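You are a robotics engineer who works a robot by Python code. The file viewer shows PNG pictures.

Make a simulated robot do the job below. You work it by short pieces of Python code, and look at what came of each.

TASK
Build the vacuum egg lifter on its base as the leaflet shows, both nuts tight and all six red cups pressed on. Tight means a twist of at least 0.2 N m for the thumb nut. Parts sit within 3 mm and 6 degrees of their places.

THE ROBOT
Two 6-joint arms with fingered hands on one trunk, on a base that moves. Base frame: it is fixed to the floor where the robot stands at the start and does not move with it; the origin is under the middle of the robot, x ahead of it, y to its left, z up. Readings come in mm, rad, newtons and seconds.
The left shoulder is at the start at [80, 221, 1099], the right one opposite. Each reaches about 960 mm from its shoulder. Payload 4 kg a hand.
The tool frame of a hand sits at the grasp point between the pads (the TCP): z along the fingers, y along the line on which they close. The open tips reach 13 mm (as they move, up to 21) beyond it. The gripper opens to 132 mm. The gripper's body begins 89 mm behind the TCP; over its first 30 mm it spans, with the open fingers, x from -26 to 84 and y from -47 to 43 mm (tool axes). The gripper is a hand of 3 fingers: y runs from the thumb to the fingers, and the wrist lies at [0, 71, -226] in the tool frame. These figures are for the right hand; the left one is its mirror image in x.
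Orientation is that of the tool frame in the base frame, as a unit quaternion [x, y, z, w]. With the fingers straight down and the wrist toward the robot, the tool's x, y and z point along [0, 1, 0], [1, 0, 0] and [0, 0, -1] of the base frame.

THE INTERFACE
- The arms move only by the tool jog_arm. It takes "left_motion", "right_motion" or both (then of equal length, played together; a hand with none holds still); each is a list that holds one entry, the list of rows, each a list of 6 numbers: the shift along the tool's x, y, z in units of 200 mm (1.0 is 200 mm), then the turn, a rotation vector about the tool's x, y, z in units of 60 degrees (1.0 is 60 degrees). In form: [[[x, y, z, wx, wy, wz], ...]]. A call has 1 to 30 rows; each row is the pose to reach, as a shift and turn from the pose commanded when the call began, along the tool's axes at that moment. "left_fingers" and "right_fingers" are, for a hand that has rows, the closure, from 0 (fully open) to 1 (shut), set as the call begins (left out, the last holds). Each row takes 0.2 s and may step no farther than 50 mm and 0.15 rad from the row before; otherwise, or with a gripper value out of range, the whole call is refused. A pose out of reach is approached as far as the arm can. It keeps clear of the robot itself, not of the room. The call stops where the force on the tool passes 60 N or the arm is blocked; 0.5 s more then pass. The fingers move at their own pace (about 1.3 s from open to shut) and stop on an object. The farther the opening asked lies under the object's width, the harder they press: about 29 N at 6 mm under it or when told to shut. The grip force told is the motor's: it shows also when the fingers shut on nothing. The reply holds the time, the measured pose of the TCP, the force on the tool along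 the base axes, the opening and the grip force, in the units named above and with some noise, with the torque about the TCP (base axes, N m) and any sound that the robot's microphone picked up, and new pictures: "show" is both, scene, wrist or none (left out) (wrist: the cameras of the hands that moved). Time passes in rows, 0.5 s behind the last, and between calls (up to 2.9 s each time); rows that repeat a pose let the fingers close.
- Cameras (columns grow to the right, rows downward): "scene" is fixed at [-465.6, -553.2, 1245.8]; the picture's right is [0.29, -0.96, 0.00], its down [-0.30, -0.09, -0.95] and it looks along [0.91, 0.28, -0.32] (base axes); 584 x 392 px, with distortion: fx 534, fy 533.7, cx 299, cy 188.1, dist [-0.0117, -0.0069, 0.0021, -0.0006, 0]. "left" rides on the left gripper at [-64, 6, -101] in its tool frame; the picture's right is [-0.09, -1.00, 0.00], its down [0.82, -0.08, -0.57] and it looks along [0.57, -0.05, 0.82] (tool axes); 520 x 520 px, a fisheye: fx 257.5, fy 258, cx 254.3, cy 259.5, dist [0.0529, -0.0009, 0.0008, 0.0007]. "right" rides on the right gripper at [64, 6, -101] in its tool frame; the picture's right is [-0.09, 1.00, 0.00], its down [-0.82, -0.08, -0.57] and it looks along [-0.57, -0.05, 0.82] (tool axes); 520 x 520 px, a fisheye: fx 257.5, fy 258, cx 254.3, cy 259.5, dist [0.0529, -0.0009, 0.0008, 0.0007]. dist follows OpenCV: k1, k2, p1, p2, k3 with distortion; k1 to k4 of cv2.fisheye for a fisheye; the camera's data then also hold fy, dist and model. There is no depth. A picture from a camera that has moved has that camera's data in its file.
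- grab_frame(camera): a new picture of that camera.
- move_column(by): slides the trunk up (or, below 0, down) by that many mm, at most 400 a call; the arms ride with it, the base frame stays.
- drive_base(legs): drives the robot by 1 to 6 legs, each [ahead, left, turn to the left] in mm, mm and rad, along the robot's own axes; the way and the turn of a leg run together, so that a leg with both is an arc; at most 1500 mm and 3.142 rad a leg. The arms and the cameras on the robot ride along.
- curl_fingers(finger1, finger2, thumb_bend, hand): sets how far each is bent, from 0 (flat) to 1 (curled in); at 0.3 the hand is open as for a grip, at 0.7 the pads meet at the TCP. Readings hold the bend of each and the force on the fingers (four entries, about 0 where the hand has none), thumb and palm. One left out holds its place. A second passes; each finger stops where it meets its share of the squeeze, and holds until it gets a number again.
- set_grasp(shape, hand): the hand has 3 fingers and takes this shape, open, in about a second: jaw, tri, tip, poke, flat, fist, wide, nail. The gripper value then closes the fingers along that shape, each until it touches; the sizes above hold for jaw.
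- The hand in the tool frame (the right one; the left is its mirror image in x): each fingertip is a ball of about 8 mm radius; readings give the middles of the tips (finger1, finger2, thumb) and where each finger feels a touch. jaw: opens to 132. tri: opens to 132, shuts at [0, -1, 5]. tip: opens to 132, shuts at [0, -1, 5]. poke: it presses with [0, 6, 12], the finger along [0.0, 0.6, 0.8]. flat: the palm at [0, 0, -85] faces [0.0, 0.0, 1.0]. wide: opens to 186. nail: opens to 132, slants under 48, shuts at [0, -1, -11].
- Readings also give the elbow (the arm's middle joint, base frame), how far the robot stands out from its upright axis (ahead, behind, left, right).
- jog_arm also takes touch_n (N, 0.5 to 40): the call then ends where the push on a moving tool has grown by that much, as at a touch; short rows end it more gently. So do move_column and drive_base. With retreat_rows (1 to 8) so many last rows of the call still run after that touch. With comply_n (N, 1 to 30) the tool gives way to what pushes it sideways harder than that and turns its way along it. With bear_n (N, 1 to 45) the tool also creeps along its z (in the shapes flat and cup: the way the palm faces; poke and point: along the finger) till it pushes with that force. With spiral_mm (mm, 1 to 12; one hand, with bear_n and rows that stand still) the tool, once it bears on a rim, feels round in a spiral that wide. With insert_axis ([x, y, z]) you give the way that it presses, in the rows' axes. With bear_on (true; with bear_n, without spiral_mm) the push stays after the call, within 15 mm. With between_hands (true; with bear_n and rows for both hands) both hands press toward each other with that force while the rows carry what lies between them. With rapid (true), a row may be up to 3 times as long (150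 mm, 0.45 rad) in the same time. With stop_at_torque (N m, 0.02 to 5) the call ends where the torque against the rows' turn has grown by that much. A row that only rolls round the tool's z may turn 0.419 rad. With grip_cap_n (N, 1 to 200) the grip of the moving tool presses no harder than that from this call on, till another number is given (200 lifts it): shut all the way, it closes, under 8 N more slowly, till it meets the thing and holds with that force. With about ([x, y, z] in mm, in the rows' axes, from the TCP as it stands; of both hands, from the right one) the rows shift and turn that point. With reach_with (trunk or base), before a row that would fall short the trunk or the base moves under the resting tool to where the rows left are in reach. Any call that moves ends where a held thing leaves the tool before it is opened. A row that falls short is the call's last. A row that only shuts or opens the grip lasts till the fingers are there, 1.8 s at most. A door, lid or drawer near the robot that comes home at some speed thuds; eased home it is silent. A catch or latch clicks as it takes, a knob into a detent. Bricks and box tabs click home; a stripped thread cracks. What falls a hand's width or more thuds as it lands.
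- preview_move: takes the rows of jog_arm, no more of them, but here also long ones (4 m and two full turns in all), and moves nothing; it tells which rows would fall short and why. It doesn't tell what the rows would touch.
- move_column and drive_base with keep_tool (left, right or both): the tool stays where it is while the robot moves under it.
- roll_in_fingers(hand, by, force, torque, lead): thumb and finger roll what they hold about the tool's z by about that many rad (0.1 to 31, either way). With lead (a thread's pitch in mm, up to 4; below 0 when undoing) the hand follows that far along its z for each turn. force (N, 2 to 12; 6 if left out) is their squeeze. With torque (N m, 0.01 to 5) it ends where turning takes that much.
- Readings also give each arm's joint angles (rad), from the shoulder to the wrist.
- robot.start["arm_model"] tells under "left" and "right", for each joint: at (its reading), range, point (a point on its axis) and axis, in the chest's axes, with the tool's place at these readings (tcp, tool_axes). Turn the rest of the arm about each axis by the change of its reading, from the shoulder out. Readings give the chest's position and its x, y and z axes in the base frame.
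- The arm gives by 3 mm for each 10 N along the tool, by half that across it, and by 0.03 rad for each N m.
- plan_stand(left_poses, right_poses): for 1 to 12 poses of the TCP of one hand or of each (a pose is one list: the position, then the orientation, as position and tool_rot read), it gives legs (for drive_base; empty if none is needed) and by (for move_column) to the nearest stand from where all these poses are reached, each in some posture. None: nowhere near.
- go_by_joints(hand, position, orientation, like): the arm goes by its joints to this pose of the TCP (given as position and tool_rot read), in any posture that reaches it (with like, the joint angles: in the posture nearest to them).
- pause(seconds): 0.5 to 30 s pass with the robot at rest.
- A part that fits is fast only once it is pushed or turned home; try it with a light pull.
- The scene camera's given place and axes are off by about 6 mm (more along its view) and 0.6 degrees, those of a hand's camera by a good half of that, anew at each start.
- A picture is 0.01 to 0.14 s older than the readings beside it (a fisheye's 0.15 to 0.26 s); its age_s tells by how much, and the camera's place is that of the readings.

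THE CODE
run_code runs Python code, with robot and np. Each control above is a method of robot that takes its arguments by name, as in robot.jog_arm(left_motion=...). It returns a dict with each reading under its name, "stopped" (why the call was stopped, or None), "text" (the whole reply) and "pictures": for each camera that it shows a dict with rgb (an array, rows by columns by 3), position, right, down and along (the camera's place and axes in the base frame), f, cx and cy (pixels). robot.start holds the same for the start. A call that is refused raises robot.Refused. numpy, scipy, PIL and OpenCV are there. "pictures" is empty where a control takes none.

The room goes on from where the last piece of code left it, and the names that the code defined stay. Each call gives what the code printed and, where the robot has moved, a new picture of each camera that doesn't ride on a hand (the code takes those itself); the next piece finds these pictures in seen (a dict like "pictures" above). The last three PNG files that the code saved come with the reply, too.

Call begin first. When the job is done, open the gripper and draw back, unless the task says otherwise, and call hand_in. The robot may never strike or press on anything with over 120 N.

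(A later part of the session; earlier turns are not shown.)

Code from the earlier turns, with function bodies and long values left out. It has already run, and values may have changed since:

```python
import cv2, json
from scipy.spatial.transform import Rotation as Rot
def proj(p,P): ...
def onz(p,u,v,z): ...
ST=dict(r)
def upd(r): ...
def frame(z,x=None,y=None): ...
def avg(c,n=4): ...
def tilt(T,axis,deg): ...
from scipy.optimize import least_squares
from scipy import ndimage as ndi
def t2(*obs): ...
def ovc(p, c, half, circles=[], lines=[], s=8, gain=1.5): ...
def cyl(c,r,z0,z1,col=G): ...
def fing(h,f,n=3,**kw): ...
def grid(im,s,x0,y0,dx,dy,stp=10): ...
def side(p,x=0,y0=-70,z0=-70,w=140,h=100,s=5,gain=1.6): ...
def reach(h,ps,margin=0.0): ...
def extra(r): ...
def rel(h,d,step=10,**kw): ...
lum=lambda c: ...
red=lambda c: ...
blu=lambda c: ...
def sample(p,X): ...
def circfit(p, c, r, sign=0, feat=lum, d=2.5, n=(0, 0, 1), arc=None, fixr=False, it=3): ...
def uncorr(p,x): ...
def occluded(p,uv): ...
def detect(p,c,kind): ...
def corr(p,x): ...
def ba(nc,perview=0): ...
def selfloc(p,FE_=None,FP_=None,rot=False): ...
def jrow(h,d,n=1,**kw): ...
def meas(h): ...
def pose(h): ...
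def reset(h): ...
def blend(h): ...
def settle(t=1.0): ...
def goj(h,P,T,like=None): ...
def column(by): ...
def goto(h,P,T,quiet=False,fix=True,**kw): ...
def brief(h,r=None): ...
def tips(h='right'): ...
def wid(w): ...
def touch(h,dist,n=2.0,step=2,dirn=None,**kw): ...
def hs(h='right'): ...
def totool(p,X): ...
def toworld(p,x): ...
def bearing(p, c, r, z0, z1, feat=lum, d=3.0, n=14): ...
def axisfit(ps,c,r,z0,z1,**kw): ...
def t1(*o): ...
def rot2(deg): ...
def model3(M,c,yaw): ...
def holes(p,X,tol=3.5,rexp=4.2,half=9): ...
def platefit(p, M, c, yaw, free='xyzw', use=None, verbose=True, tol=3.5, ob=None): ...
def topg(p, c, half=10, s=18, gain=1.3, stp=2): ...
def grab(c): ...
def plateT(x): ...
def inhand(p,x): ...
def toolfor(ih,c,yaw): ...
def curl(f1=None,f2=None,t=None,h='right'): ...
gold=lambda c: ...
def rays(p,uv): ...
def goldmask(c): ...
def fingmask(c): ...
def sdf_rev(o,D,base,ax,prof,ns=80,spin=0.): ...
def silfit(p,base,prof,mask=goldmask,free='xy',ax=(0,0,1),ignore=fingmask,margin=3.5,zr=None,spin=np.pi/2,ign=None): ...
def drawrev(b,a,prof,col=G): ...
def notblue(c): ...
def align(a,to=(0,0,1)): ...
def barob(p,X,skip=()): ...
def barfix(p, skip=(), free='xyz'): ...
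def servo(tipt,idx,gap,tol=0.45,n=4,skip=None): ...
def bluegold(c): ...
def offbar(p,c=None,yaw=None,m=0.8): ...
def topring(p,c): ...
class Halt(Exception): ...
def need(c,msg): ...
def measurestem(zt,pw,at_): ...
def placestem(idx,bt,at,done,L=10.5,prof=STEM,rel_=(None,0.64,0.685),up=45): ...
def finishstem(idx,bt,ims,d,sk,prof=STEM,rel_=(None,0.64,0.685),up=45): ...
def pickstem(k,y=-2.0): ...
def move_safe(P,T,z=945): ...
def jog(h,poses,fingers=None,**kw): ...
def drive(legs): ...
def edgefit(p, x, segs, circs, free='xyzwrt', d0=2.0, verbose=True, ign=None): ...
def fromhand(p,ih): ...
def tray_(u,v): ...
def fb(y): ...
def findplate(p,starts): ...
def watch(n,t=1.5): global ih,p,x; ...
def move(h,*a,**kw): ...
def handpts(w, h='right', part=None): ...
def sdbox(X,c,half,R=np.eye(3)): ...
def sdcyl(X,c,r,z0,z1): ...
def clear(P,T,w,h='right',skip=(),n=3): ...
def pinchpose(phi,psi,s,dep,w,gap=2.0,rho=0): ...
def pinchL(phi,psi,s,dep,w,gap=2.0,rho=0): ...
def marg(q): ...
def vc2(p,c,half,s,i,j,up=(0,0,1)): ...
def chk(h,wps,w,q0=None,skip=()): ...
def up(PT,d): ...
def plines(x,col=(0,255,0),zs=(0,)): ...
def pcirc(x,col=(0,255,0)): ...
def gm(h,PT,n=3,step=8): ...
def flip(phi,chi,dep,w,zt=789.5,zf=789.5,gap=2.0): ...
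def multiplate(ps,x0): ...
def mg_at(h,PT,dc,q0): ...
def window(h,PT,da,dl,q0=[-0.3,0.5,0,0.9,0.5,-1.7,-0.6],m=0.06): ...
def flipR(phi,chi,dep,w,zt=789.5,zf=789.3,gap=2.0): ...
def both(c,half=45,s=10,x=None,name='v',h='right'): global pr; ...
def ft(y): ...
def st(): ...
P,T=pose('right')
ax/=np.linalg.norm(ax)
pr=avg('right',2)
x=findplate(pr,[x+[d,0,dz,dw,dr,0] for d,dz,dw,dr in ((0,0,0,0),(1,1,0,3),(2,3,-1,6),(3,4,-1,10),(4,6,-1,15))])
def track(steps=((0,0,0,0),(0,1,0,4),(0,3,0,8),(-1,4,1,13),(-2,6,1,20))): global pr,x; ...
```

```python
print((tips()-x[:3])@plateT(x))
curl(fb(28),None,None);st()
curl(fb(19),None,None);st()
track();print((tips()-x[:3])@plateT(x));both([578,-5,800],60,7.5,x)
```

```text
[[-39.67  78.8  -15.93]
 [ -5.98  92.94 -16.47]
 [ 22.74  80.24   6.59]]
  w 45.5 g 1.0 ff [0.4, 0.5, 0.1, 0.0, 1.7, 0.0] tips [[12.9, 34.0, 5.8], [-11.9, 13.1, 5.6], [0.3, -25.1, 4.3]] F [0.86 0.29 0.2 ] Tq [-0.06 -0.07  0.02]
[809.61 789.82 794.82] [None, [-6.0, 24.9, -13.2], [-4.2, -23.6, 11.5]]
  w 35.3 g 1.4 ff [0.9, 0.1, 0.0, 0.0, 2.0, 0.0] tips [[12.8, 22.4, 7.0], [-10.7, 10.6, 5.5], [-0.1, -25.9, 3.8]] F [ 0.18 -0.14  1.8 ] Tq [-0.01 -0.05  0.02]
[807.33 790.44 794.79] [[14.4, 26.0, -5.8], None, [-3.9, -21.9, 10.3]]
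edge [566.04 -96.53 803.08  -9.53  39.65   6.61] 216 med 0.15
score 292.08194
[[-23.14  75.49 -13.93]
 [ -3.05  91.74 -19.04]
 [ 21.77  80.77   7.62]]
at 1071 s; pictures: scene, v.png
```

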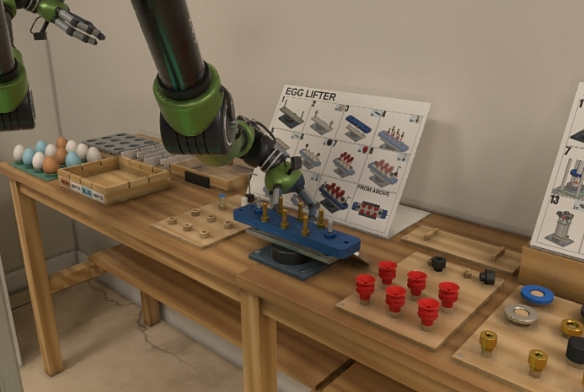

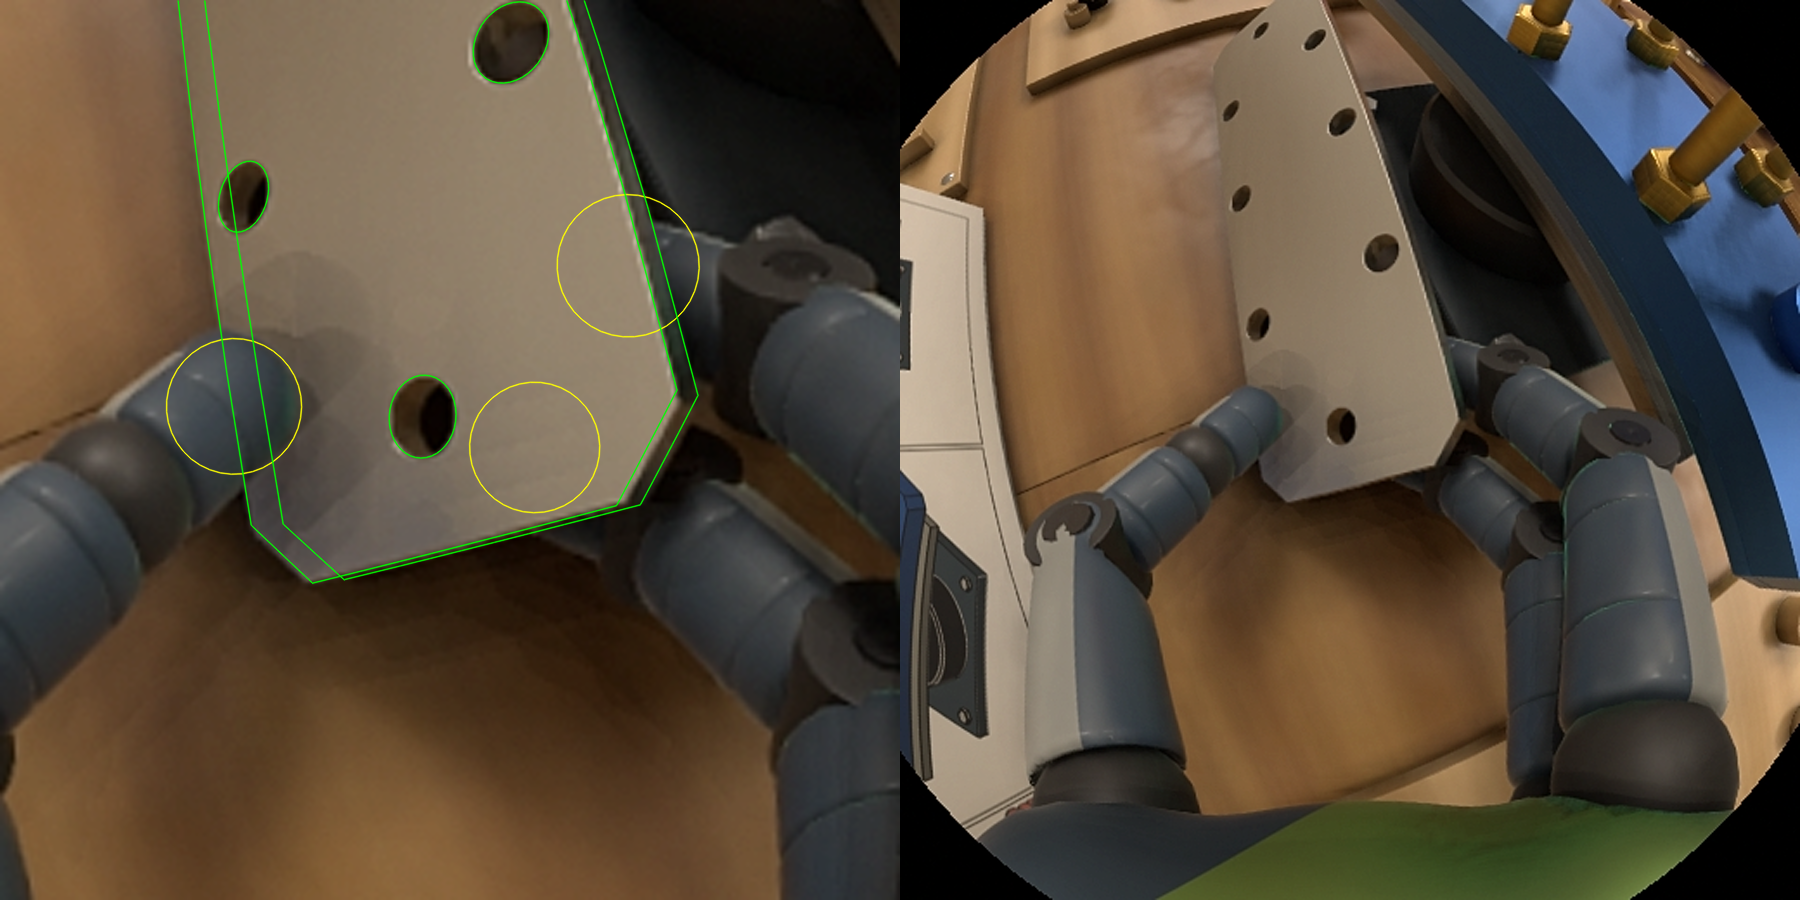

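```python
curl(fb(11),None,None);st()
curl(None,None,ft(19));st()
track(((0,0,0,0),(0,2,0,7),(0,4,0,14),(0,5,1,20),(0,6,1,27)));print((tips()-x[:3])@plateT(x));both([578,-5,800],60,7.5,x)
```

```text
w 32.8 g 1.3 ff [0.8, 0.0, 0.0, 0.0, 1.8, 0.1] tips [[12.2, 20.7, 8.3], [-10.7, 10.6, 5.5], [-0.1, -25.9, 3.8]] F [ 0.44 -0.24  1.8 ] Tq [ 0.01 -0.06 -0.02]
[805.8  790.44 794.79] [[15.0, 26.6, -7.9], None, [-4.0, -20.8, 9.8]]
  w 33.5 g 0.5 ff [0.9, 0.0, 0.1, 0.0, 0.6, 0.0] tips [[12.2, 20.7, 8.3], [-10.7, 10.6, 5.5], [-0.3, -25.8, 4.3]] F [ 0.1  -1.17 -0.8 ] Tq [-0.07 -0.02  0.01]
[805.8  790.44 794.31] [[12.7, 27.9, -12.1], None, [-4.2, -22.4, 10.5]]
edge [565.58 -96.01 804.    -8.77  42.59   6.57] 226 med 0.16
score 294.9648
[[-18.54  74.68 -14.88]
 [ -0.16  91.46 -18.71]
 [ 23.37  79.84   8.6 ]]
at 1073 s; pictures: scene, v.png
```

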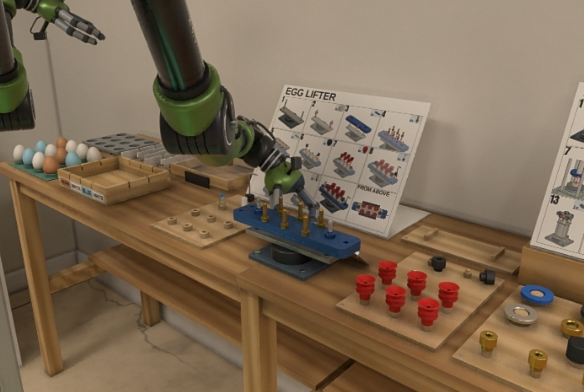

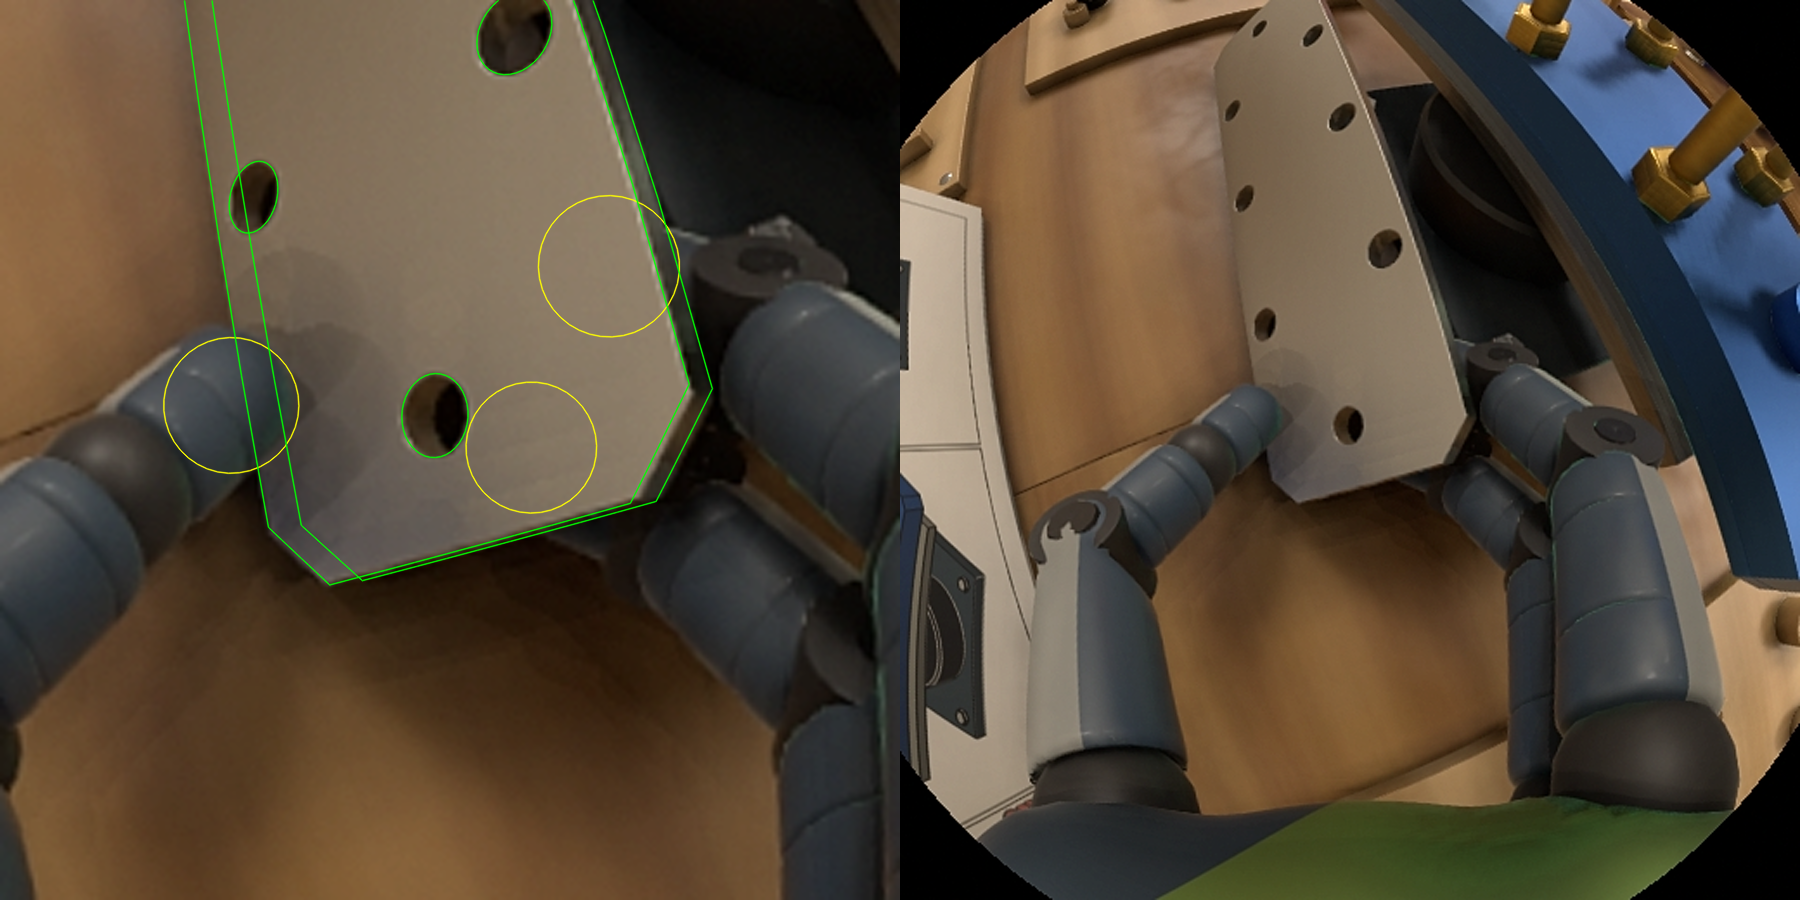

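```python
fing('right',wid(22),n=4,grip_cap_n=14);st()
track(((0,0,0,0),(0,2,0,7),(0,4,0,14),(0,5,1,20),(0,6,1,27)));print((tips()-x[:3])@plateT(x))
fing('right',wid(14),n=4);st()
track(((0,0,0,0),(0,2,0,7),(0,4,0,14),(0,5,1,20),(0,6,1,27)));print((tips()-x[:3])@plateT(x));both([578,-5,800],60,7.5,x)
```

```text
w 22.9 g 0.0 ff [0.6, 0.1, 0.0, 0.0, 0.2, 0.0] tips [[12.8, 23.5, 6.9], [-11.9, 12.4, 4.4], [0.4, -27.2, 4.8]] F [-0.66  0.24  0.2 ] Tq [ 0.01 -0.02  0.05]
[807.53 790.58 794.29] [[15.1, 27.0, -8.1], None, None]
edge [565.37 -95.28 803.2   -9.59  40.59   6.88] 222 med 0.15
score 293.4607
[[-23.13  74.54 -14.53]
 [ -3.31  92.42 -19.72]
 [ 23.51  78.46   8.67]]
  w 13.9 g 4.7 ff [1.0, 2.2, 0.0, 0.0, 3.8, 0.0] tips [[11.8, 9.2, 4.0], [-12.1, 5.2, 3.2], [-0.3, -14.9, 2.2]] F [0.62 1.28 1.9 ] Tq [-0.01 -0.    0.05]
[807.17 790.43 797.07] [[13.1, 3.8, 1.1], [-9.1, -0.5, -0.4], [-1.1, -8.4, 5.2]]
edge [566.21 -93.09 803.97  -8.26  57.11  13.09] 81 med 0.40
score 3.1429434
[[ -5.72  73.01 -12.89]
 [ 11.59  88.9  -18.86]
 [ 15.84  79.5    2.06]]
at 1076 s; pictures: scene, v.png
```

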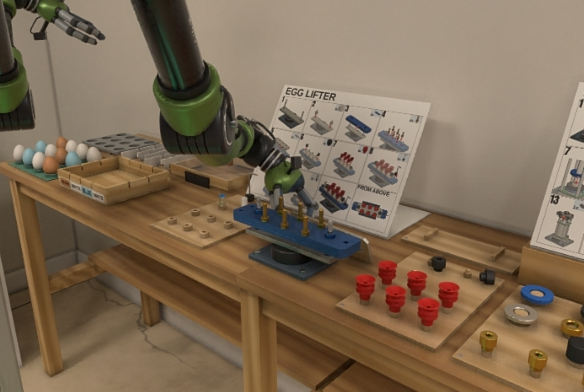

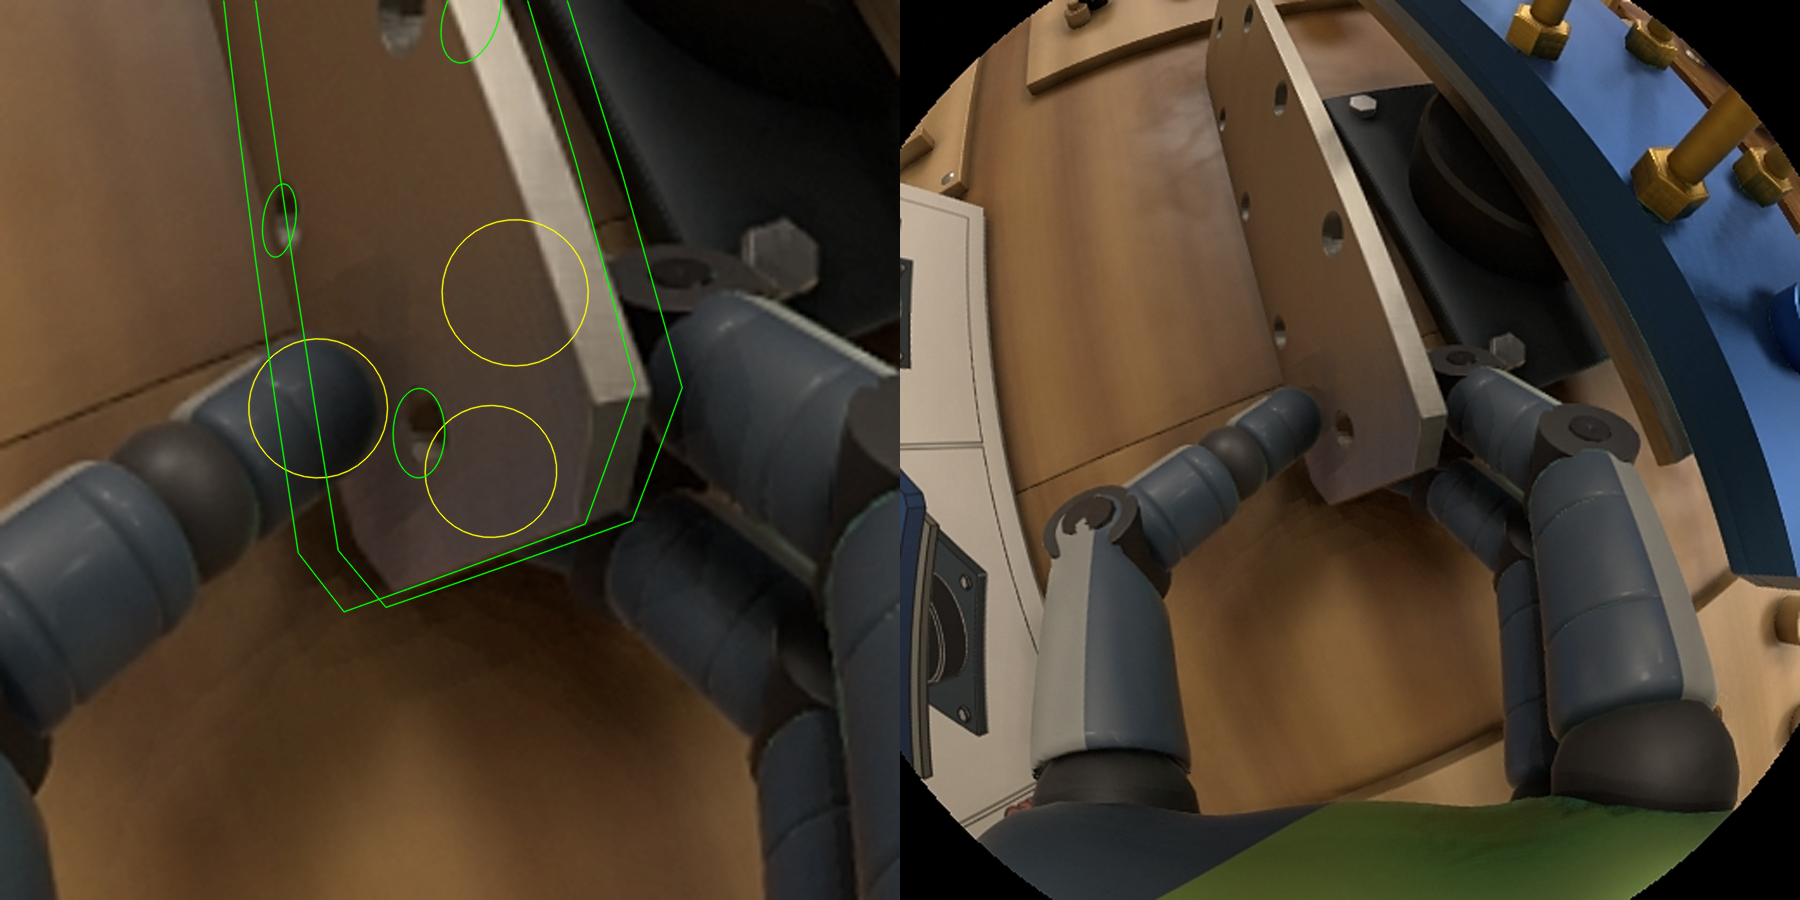

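```python
def plateT(x): return Rot.from_euler('ZXY',[x[3],x[5],x[4]],degrees=True).as_matrix()
def xof(c,R):
    e=Rot.from_matrix(R).as_euler('ZXY',degrees=True);return np.r_[c,e[0],e[2],e[1]]
def fromhand(p,ih):
    P,T=p['pose'];return xof(P+T@ih[0],T@ih[1])
fing('right',wid(0),n=5,grip_cap_n=14);settle(0.6);st()
pr=avg('right',3)
def upx(al,ar,r):
    # upright guess from the a of the bottom edge at both ends
    w=-np.degrees(np.arctan2(al-ar,188));R=plateT([0,0,0,w,r,0]);c=np.array([(al+ar)/2,-96,778])-R@[30,0,-6];return np.r_[c,w,r,0]
x=findplate(pr,[upx(al,ar,r) for al in (578,584) for ar in (556,564,572) for r in (76,86)]);print((tips()-x[:3])@plateT(x));both([578,-25,810],70,6.5,x)
```

```text
w 9.1 g 14.0 ff [4.0, 6.8, 0.0, 0.0, 12.8, 0.0] tips [[11.8, 7.5, 4.2], [-12.4, 2.7, 4.1], [0.1, -14.7, 2.1]] F [1.3  0.28 2.2 ] Tq [-0.02 -0.07  0.08]
[806.83 789.3  797.45] [[13.0, 1.9, 2.1], [-11.1, -1.8, 1.3], [-1.6, -9.2, 6.1]]
edge [574.53 -95.17 808.83  -4.64  71.7    0.18] 129 med 0.19
score 110.39845
[[ -2.07  74.91 -13.36]
 [ 16.6   91.03 -12.89]
 [ 14.02  79.92   5.36]]
at 1078 s; pictures: scene, v.png
```

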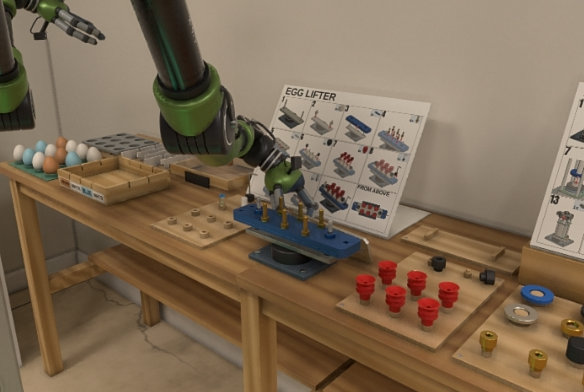

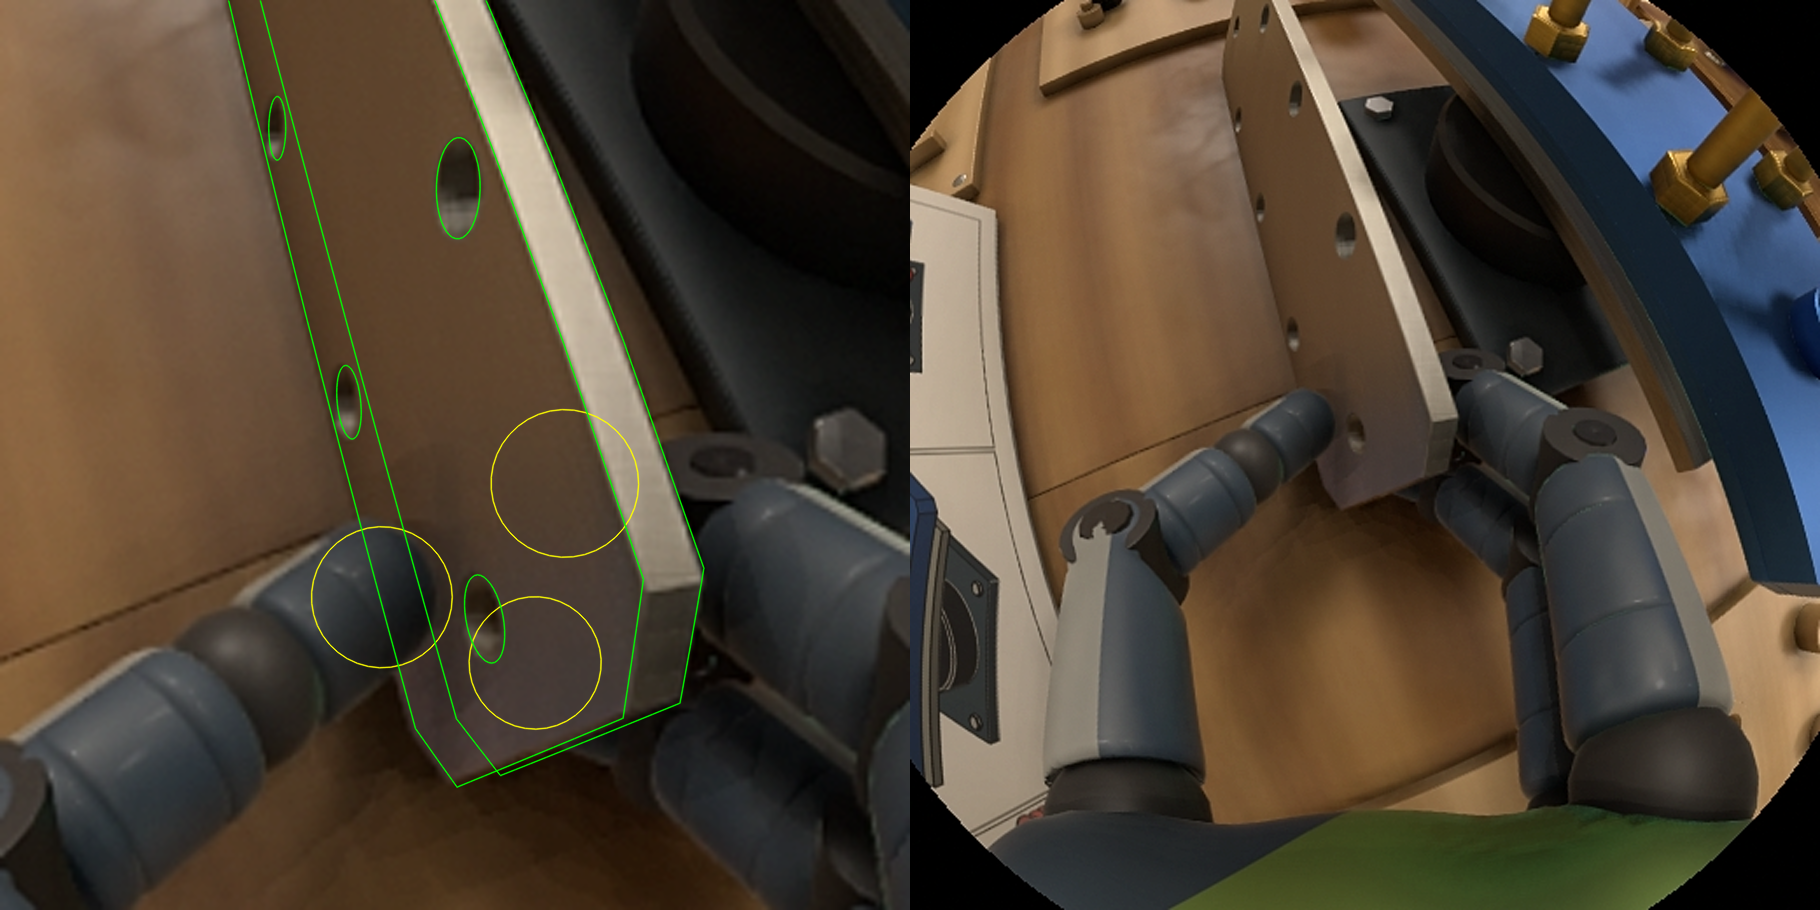

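```python
R=plateT(x);v_=R[:,1].copy();v_[2]=0;v_/=np.linalg.norm(v_);b_=np.cross(v_,[0,0,1.])
E0=x[:3]+R@[30,0,-6];P,T=pose('right');lp=(P-E0)@v_;print(E0,lp)
def onplate(lp,z,phi,off=3.0,yoff=0):
    T=frame(-np.cos(np.radians(phi))*v_-np.sin(np.radians(phi))*np.array([0,0,1.]),y=-b_);P=E0+v_*lp+b_*off;P[2]=z
    return P-T[:,1]*yoff,T
A=onplate(lp+0.5,803.5,45,yoff=-4.5);print(P,A[0])
chk('right',[(P,T),A,onplate(lp-15,815,60),onplate(25,830,90)],8)
move('right',*A,step=1.2,astep=0.025,touch_n=8);settle(0.8);st()
pr=avg('right',3)
x=findplate(pr,[upx(al,ar,r) for al in (584,588) for ar in (565,572) for r in (80,88)]);print((tips()-x[:3])@plateT(x));both([578,-25,810],70,6.5,x)
```

```text
[578.25 -95.38 778.46] 84.4325495389146
[577.09 -10.57 800.58] [583.62 -10.6  803.5 ]
to [583.62 -10.6  803.5 ] margin 0.47 [('table', (3.8, 'f2')), ('bar', (14.0, 'f1'))]
to [586.85 -26.42 815.  ] margin 0.40 [('table', (6.5, 'f2')), ('bar', (14.2, 'f1'))]
to [583.26 -70.7  830.  ] margin 0.24 [('stem1', (12.4, 'f1')), ('bar', (16.6, 'f2')), ('stem0', (17.6, 'f1')), ('table', (17.9, 'f2'))]
r P [583.92  -9.96 802.5 ] yaw 175.3 z [-0.057, -0.704, -0.708] F [ 0.16  1.07 -1.2 ] w 7.0 g 10.0 []
  w 7.0 g 9.2 ff [2.7, 4.5, 0.0, 0.0, 7.0, 0.0] tips [[12.2, 5.7, 4.3], [-11.8, 0.8, 3.0], [0.0, -15.7, 3.2]] F [ 0.31 -0.19 -1.2 ] Tq [ 0.   -0.01  0.01]
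[808.79 792.77 800.95] [[14.0, -0.3, 3.1], [-10.4, -5.6, 1.9], [-0.7, -9.1, 4.5]]
edge [581.66 -96.82 807.55  -7.14  88.21  -1.61] 39 med 0.06
score 42.985786
[[ -3.76  73.99 -13.8 ]
 [ 11.86  92.55 -10.16]
 [  4.43  84.53   6.93]]
at 1081 s; pictures: scene, v.png
```

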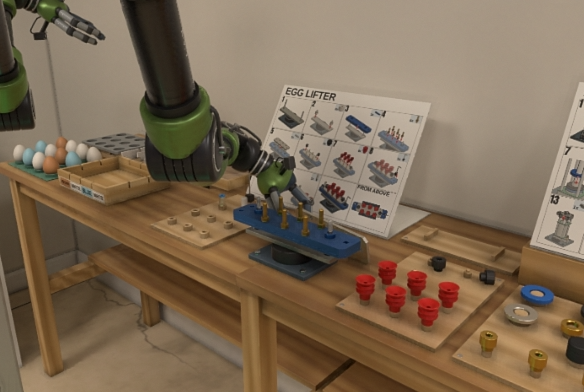

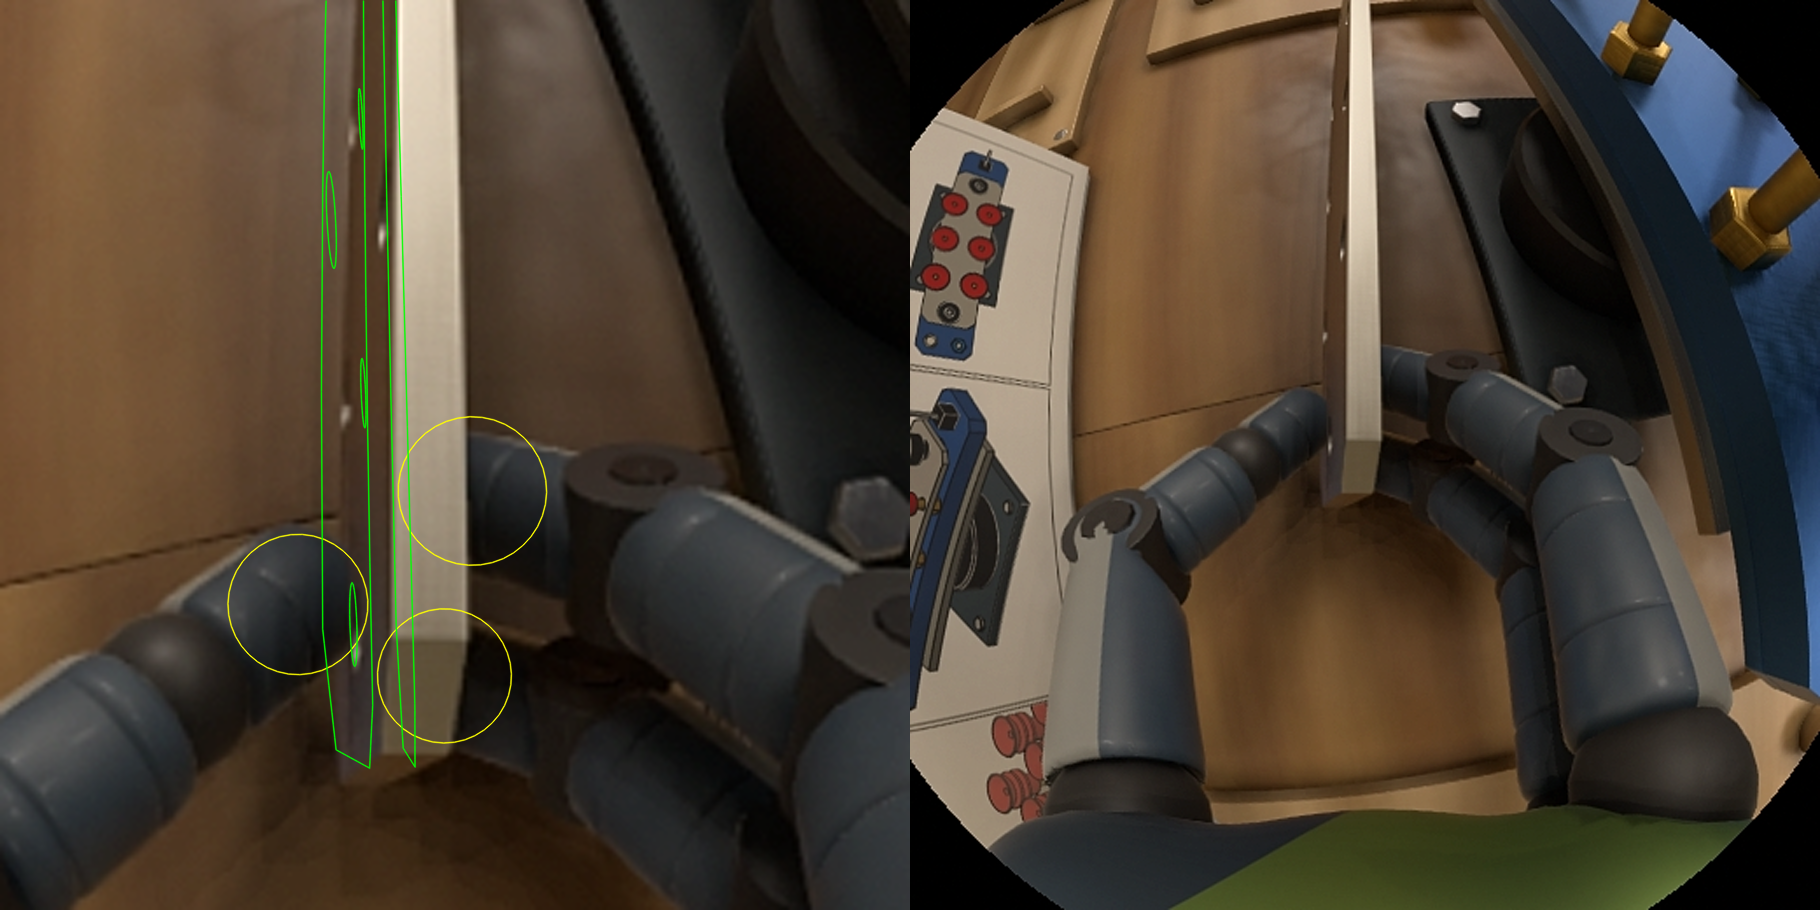

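```python
def segfit(p,x,segs,free='xyzwrt',ds=(5,3,2),verbose=True,ign=None,mc=12,vmax=450):
    x=np.array(x,float);keys='xyzwrt';idx=[keys.index(k) for k in free];pts=[];tg=[]
    for A_,B_ in segs:
        A_=np.array(A_,float);B_=np.array(B_,float);L_=np.linalg.norm(B_-A_)
        for t in np.linspace(0.1,0.9,max(4,int(L_/3))): pts.append(A_+(B_-A_)*t);tg.append((B_-A_)/L_)
    pts=np.array(pts);tg=np.array(tg);im=p['rgb'].astype(np.float32)
    for d in ds:
        R=plateT(x);u0=proj(p,pts@R.T+x[:3]);t=proj(p,(pts+0.1*tg)@R.T+x[:3])-u0;nn=np.c_[t[:,1],-t[:,0]];nn/=np.linalg.norm(nn,axis=1,keepdims=True)
        ss=np.linspace(-d,d,41);U=(u0[:,None]+ss[None,:,None]*nn[:,None]).astype(np.float32);s_=cv2.remap(im,U[...,0],U[...,1],cv2.INTER_CUBIC)
        g=np.linalg.norm(ndi.gaussian_filter1d(s_,2,axis=1,order=1,mode='nearest'),axis=2);j=g.argmax(1);uv=U[np.arange(len(j)),j]
        ok=(j>1)&(j<39)&(np.linalg.norm(s_[:,0]-s_[:,-1],axis=1)>mc)&(uv.min(1)>3)&(uv.max(1)<516)&(np.hypot(uv[:,0]-254,uv[:,1]-259)<295)&(uv[:,1]<vmax)
        def f(y):
            z=x.copy();z[idx]=y;return np.r_[((proj(p,pts[ok]@plateT(z).T+z[:3])-uv[ok])*nn[ok]).sum(1),0.02*(y-x[idx])]
        s=least_squares(f,x[idx],loss='cauchy',f_scale=0.4);x[idx]=s.x
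    if verbose: print('seg',x,int(ok.sum()),'of',len(ok),'med %.2f'%np.median(abs(s.fun)))
    return x
def px2(i,j): return (pr,(i-910)/910*520-0.2,j/910*520-0.2)
a1=onz(*px2(1344,438),837.5);a2=onz(*px2(1381,438),838);a3=onz(*px2(1347,20),837.5);a4=onz(*px2(1369,20),838);b1=onz(*px2(1325,380),779);b2=onz(*px2(1333,100),779)
print(a1,a2,a3,a4,b1,b2)
SEGU=[((-30,-94,0),(-30,94,0)),((-30,-94,-6),(-30,94,-6)),((30,-94,0),(30,60,0)),((-30,94,0),(-30,94,-6)),((-21,103.3,0),(-21,103.3,-6))]
x=segfit(pr,upx(584,570,82),SEGU,free='xywr',ds=(7,5,3,2));print((tips()-x[:3])@plateT(x));both([578,-25,810],70,6.5,x)
```

```text
[587.18  -0.68 837.5 ] [581.02   0.42 838.  ] [ 568.86 -126.11  837.5 ] [ 562.69 -123.52  838.  ] [593.58 -32.56 779.  ] [ 574.09 -163.77  779.  ]
seg [578.88 -95.18 808.54  -8.53  78.09   0.  ] 155 of 183 med 0.18
[[ -2.87  72.49 -12.39]
 [ 13.57  90.69 -12.09]
 [  9.08  83.31   6.27]]
at 1081 s; pictures: v.png
```

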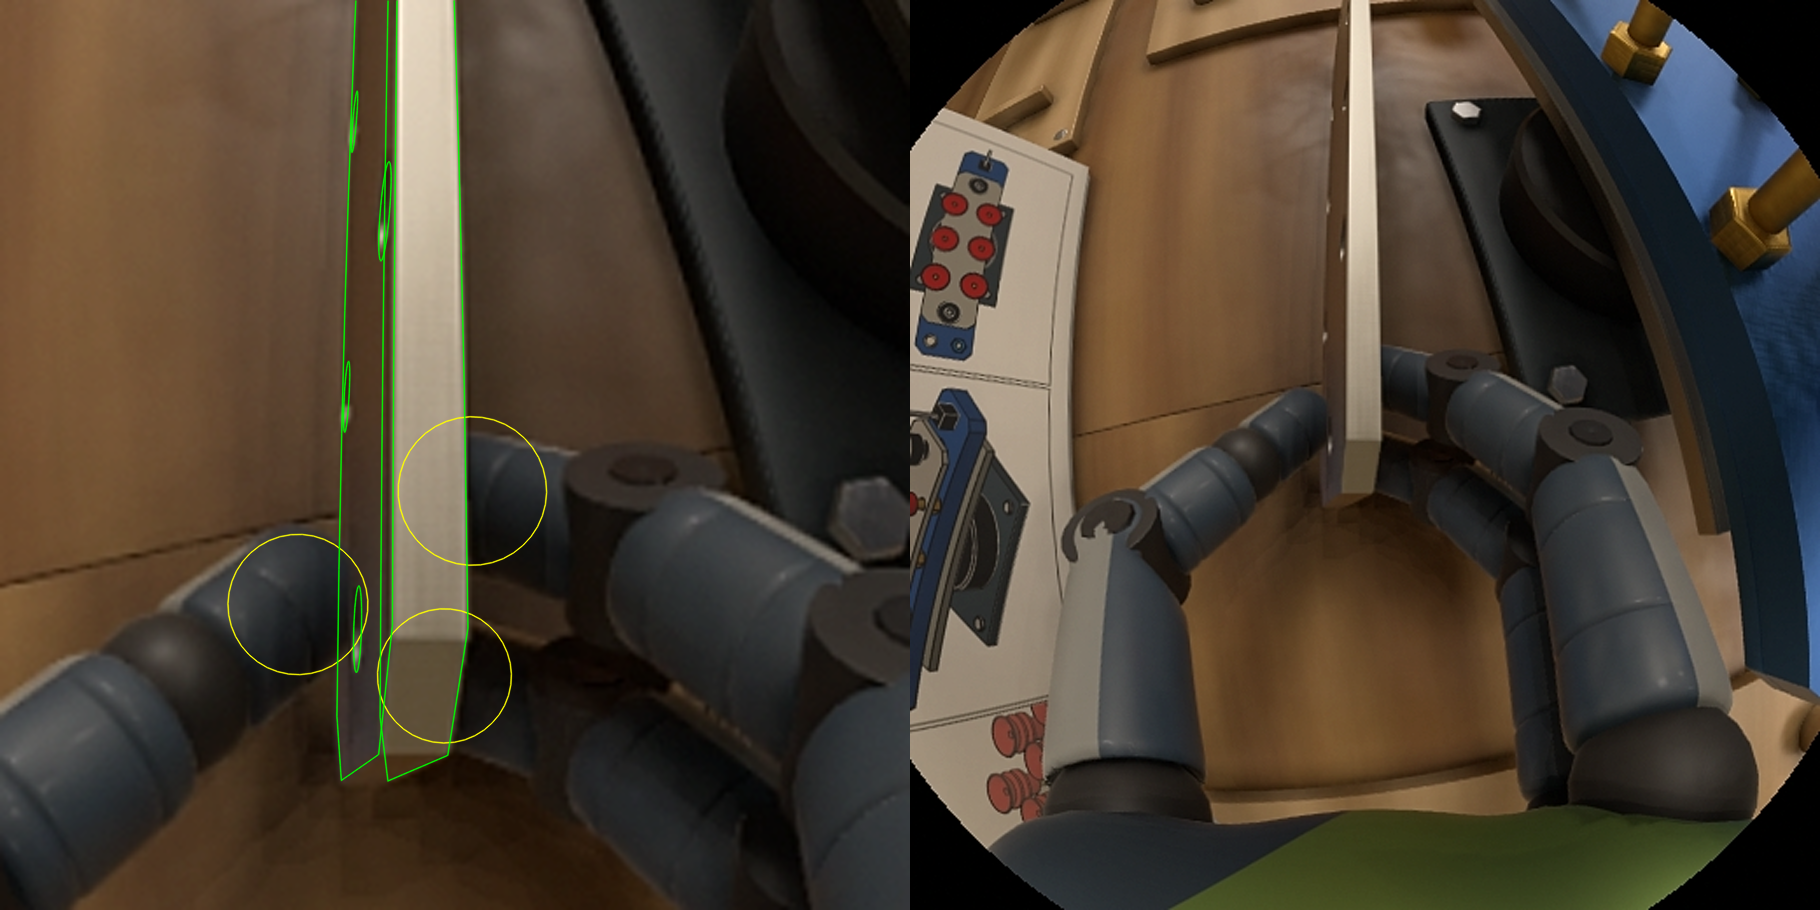

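```python
def axes_(x):
    global v_,b_,E0
    R=plateT(x);v_=R[:,1].copy();v_[2]=0;v_/=np.linalg.norm(v_);b_=np.cross(v_,[0,0,1.]);E0=x[:3]+R@[30,0,-6]
axes_(x);P,T=pose('right');Rr=tilt(np.eye(3),v_,12.0);ih=inhand(pr,x)
A=(E0+Rr@(P-E0)+[0,0,0.2],Rr@T);print(P,A[0])
move('right',*A,step=1.0,astep=0.02,touch_n=8);settle(0.8);st()
pr=avg('right',3);x0=fromhand(pr,ih);x0[5]=0;x0[2]=778-(plateT(x0)@[30,0,-6])[2]
x=segfit(pr,x0,SEGU,free='xywr',ds=(6,4,3,2));print((tips()-x[:3])@plateT(x));both([585,-25,810],70,6.5,x)
```

```text
[583.7  -10.44 803.23] [589.07 -11.25 804.56]
r P [590.16 -10.8  804.7 ] yaw 175.4 z [-0.202, -0.684, -0.701] F [ 0.07 -0.63 -1.  ] w 6.9 g 10.2 []
  w 6.9 g 10.0 ff [2.1, 4.8, 0.0, 0.0, 6.9, 0.1] tips [[12.2, 5.7, 4.3], [-11.8, 0.8, 3.0], [0.0, -15.7, 3.2]] F [ 0.22 -0.01 -0.6 ] Tq [-0.02  0.01  0.  ]
[811.08 794.65 799.11] [[13.0, -0.1, 3.9], [-10.1, -4.3, 1.7], [-1.2, -9.0, 4.4]]
seg [584.99 -95.46 807.99  -8.86  89.93   0.  ] 157 of 183 med 0.18
[[ -3.11  71.98 -12.18]
 [ 13.32  90.19 -12.04]
 [  8.89  82.92   6.37]]
at 1085 s; pictures: scene, v.png
```

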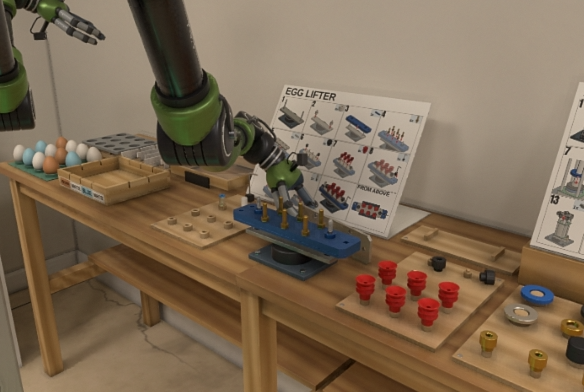

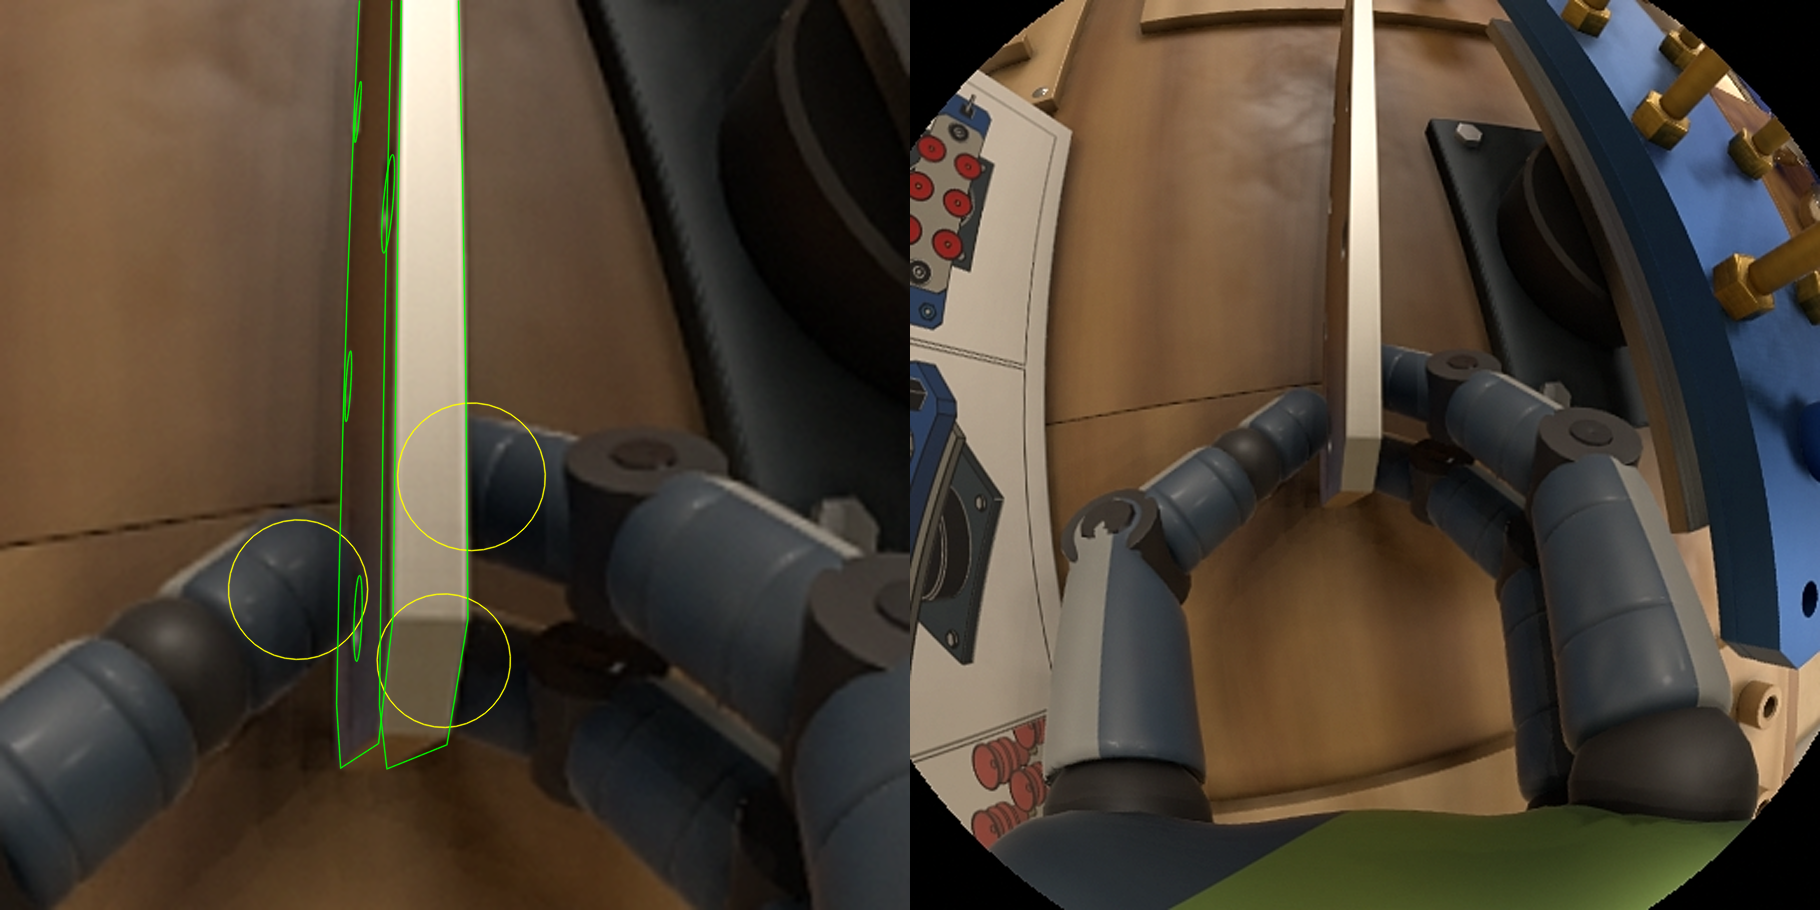

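```python
r=touch('right',2.5,n=1.5,step=0.5);settle(0.8);st()
fing('right',wid(21),n=4,grip_cap_n=6);settle(0.8);st()
pr=avg('right',3);x=segfit(pr,x,SEGU,free='xywr',ds=(7,5,3,2));print((tips()-x[:3])@plateT(x));both([585,-25,810],70,6.5,x)
```

```text
r P [589.64 -11.82 801.7 ] yaw 175.4 z [-0.202, -0.681, -0.704] F [-0.04  0.09 -0.7 ] w 6.9 g 10.1 []
  w 6.9 g 9.6 ff [2.2, 4.7, 0.0, 0.0, 7.0, 0.0] tips [[12.2, 5.7, 4.3], [-11.8, 0.8, 3.0], [0.0, -15.7, 3.2]] F [ 0.89 -0.02 -1.2 ] Tq [-0.02  0.01  0.02]
[808.48 792.05 796.5 ] [[12.6, 0.4, 4.0], [-9.9, -5.6, 1.8], [-1.2, -9.6, 3.2]]
  w 20.6 g 0.1 ff [0.1, 0.0, 0.0, 0.0, 0.0, 0.1] tips [[11.8, 18.9, 6.1], [-11.4, 18.0, 4.6], [-0.2, -20.7, 4.1]] F [-0.34  0.5   0.  ] Tq [0.02 0.02 0.  ]
[809.68 794.77 794.7 ] [[12.6, 0.4, 4.0], [-9.9, -5.6, 1.8], [-1.2, -9.6, 3.2]]
seg [585.44 -96.19 807.99  -8.97  90.04   0.  ] 149 of 183 med 0.20
[[ -1.67  70.45 -25.98]
 [ 13.24  87.94 -29.57]
 [ 13.29  83.3   10.45]]
at 1090 s; pictures: scene, v.png
```

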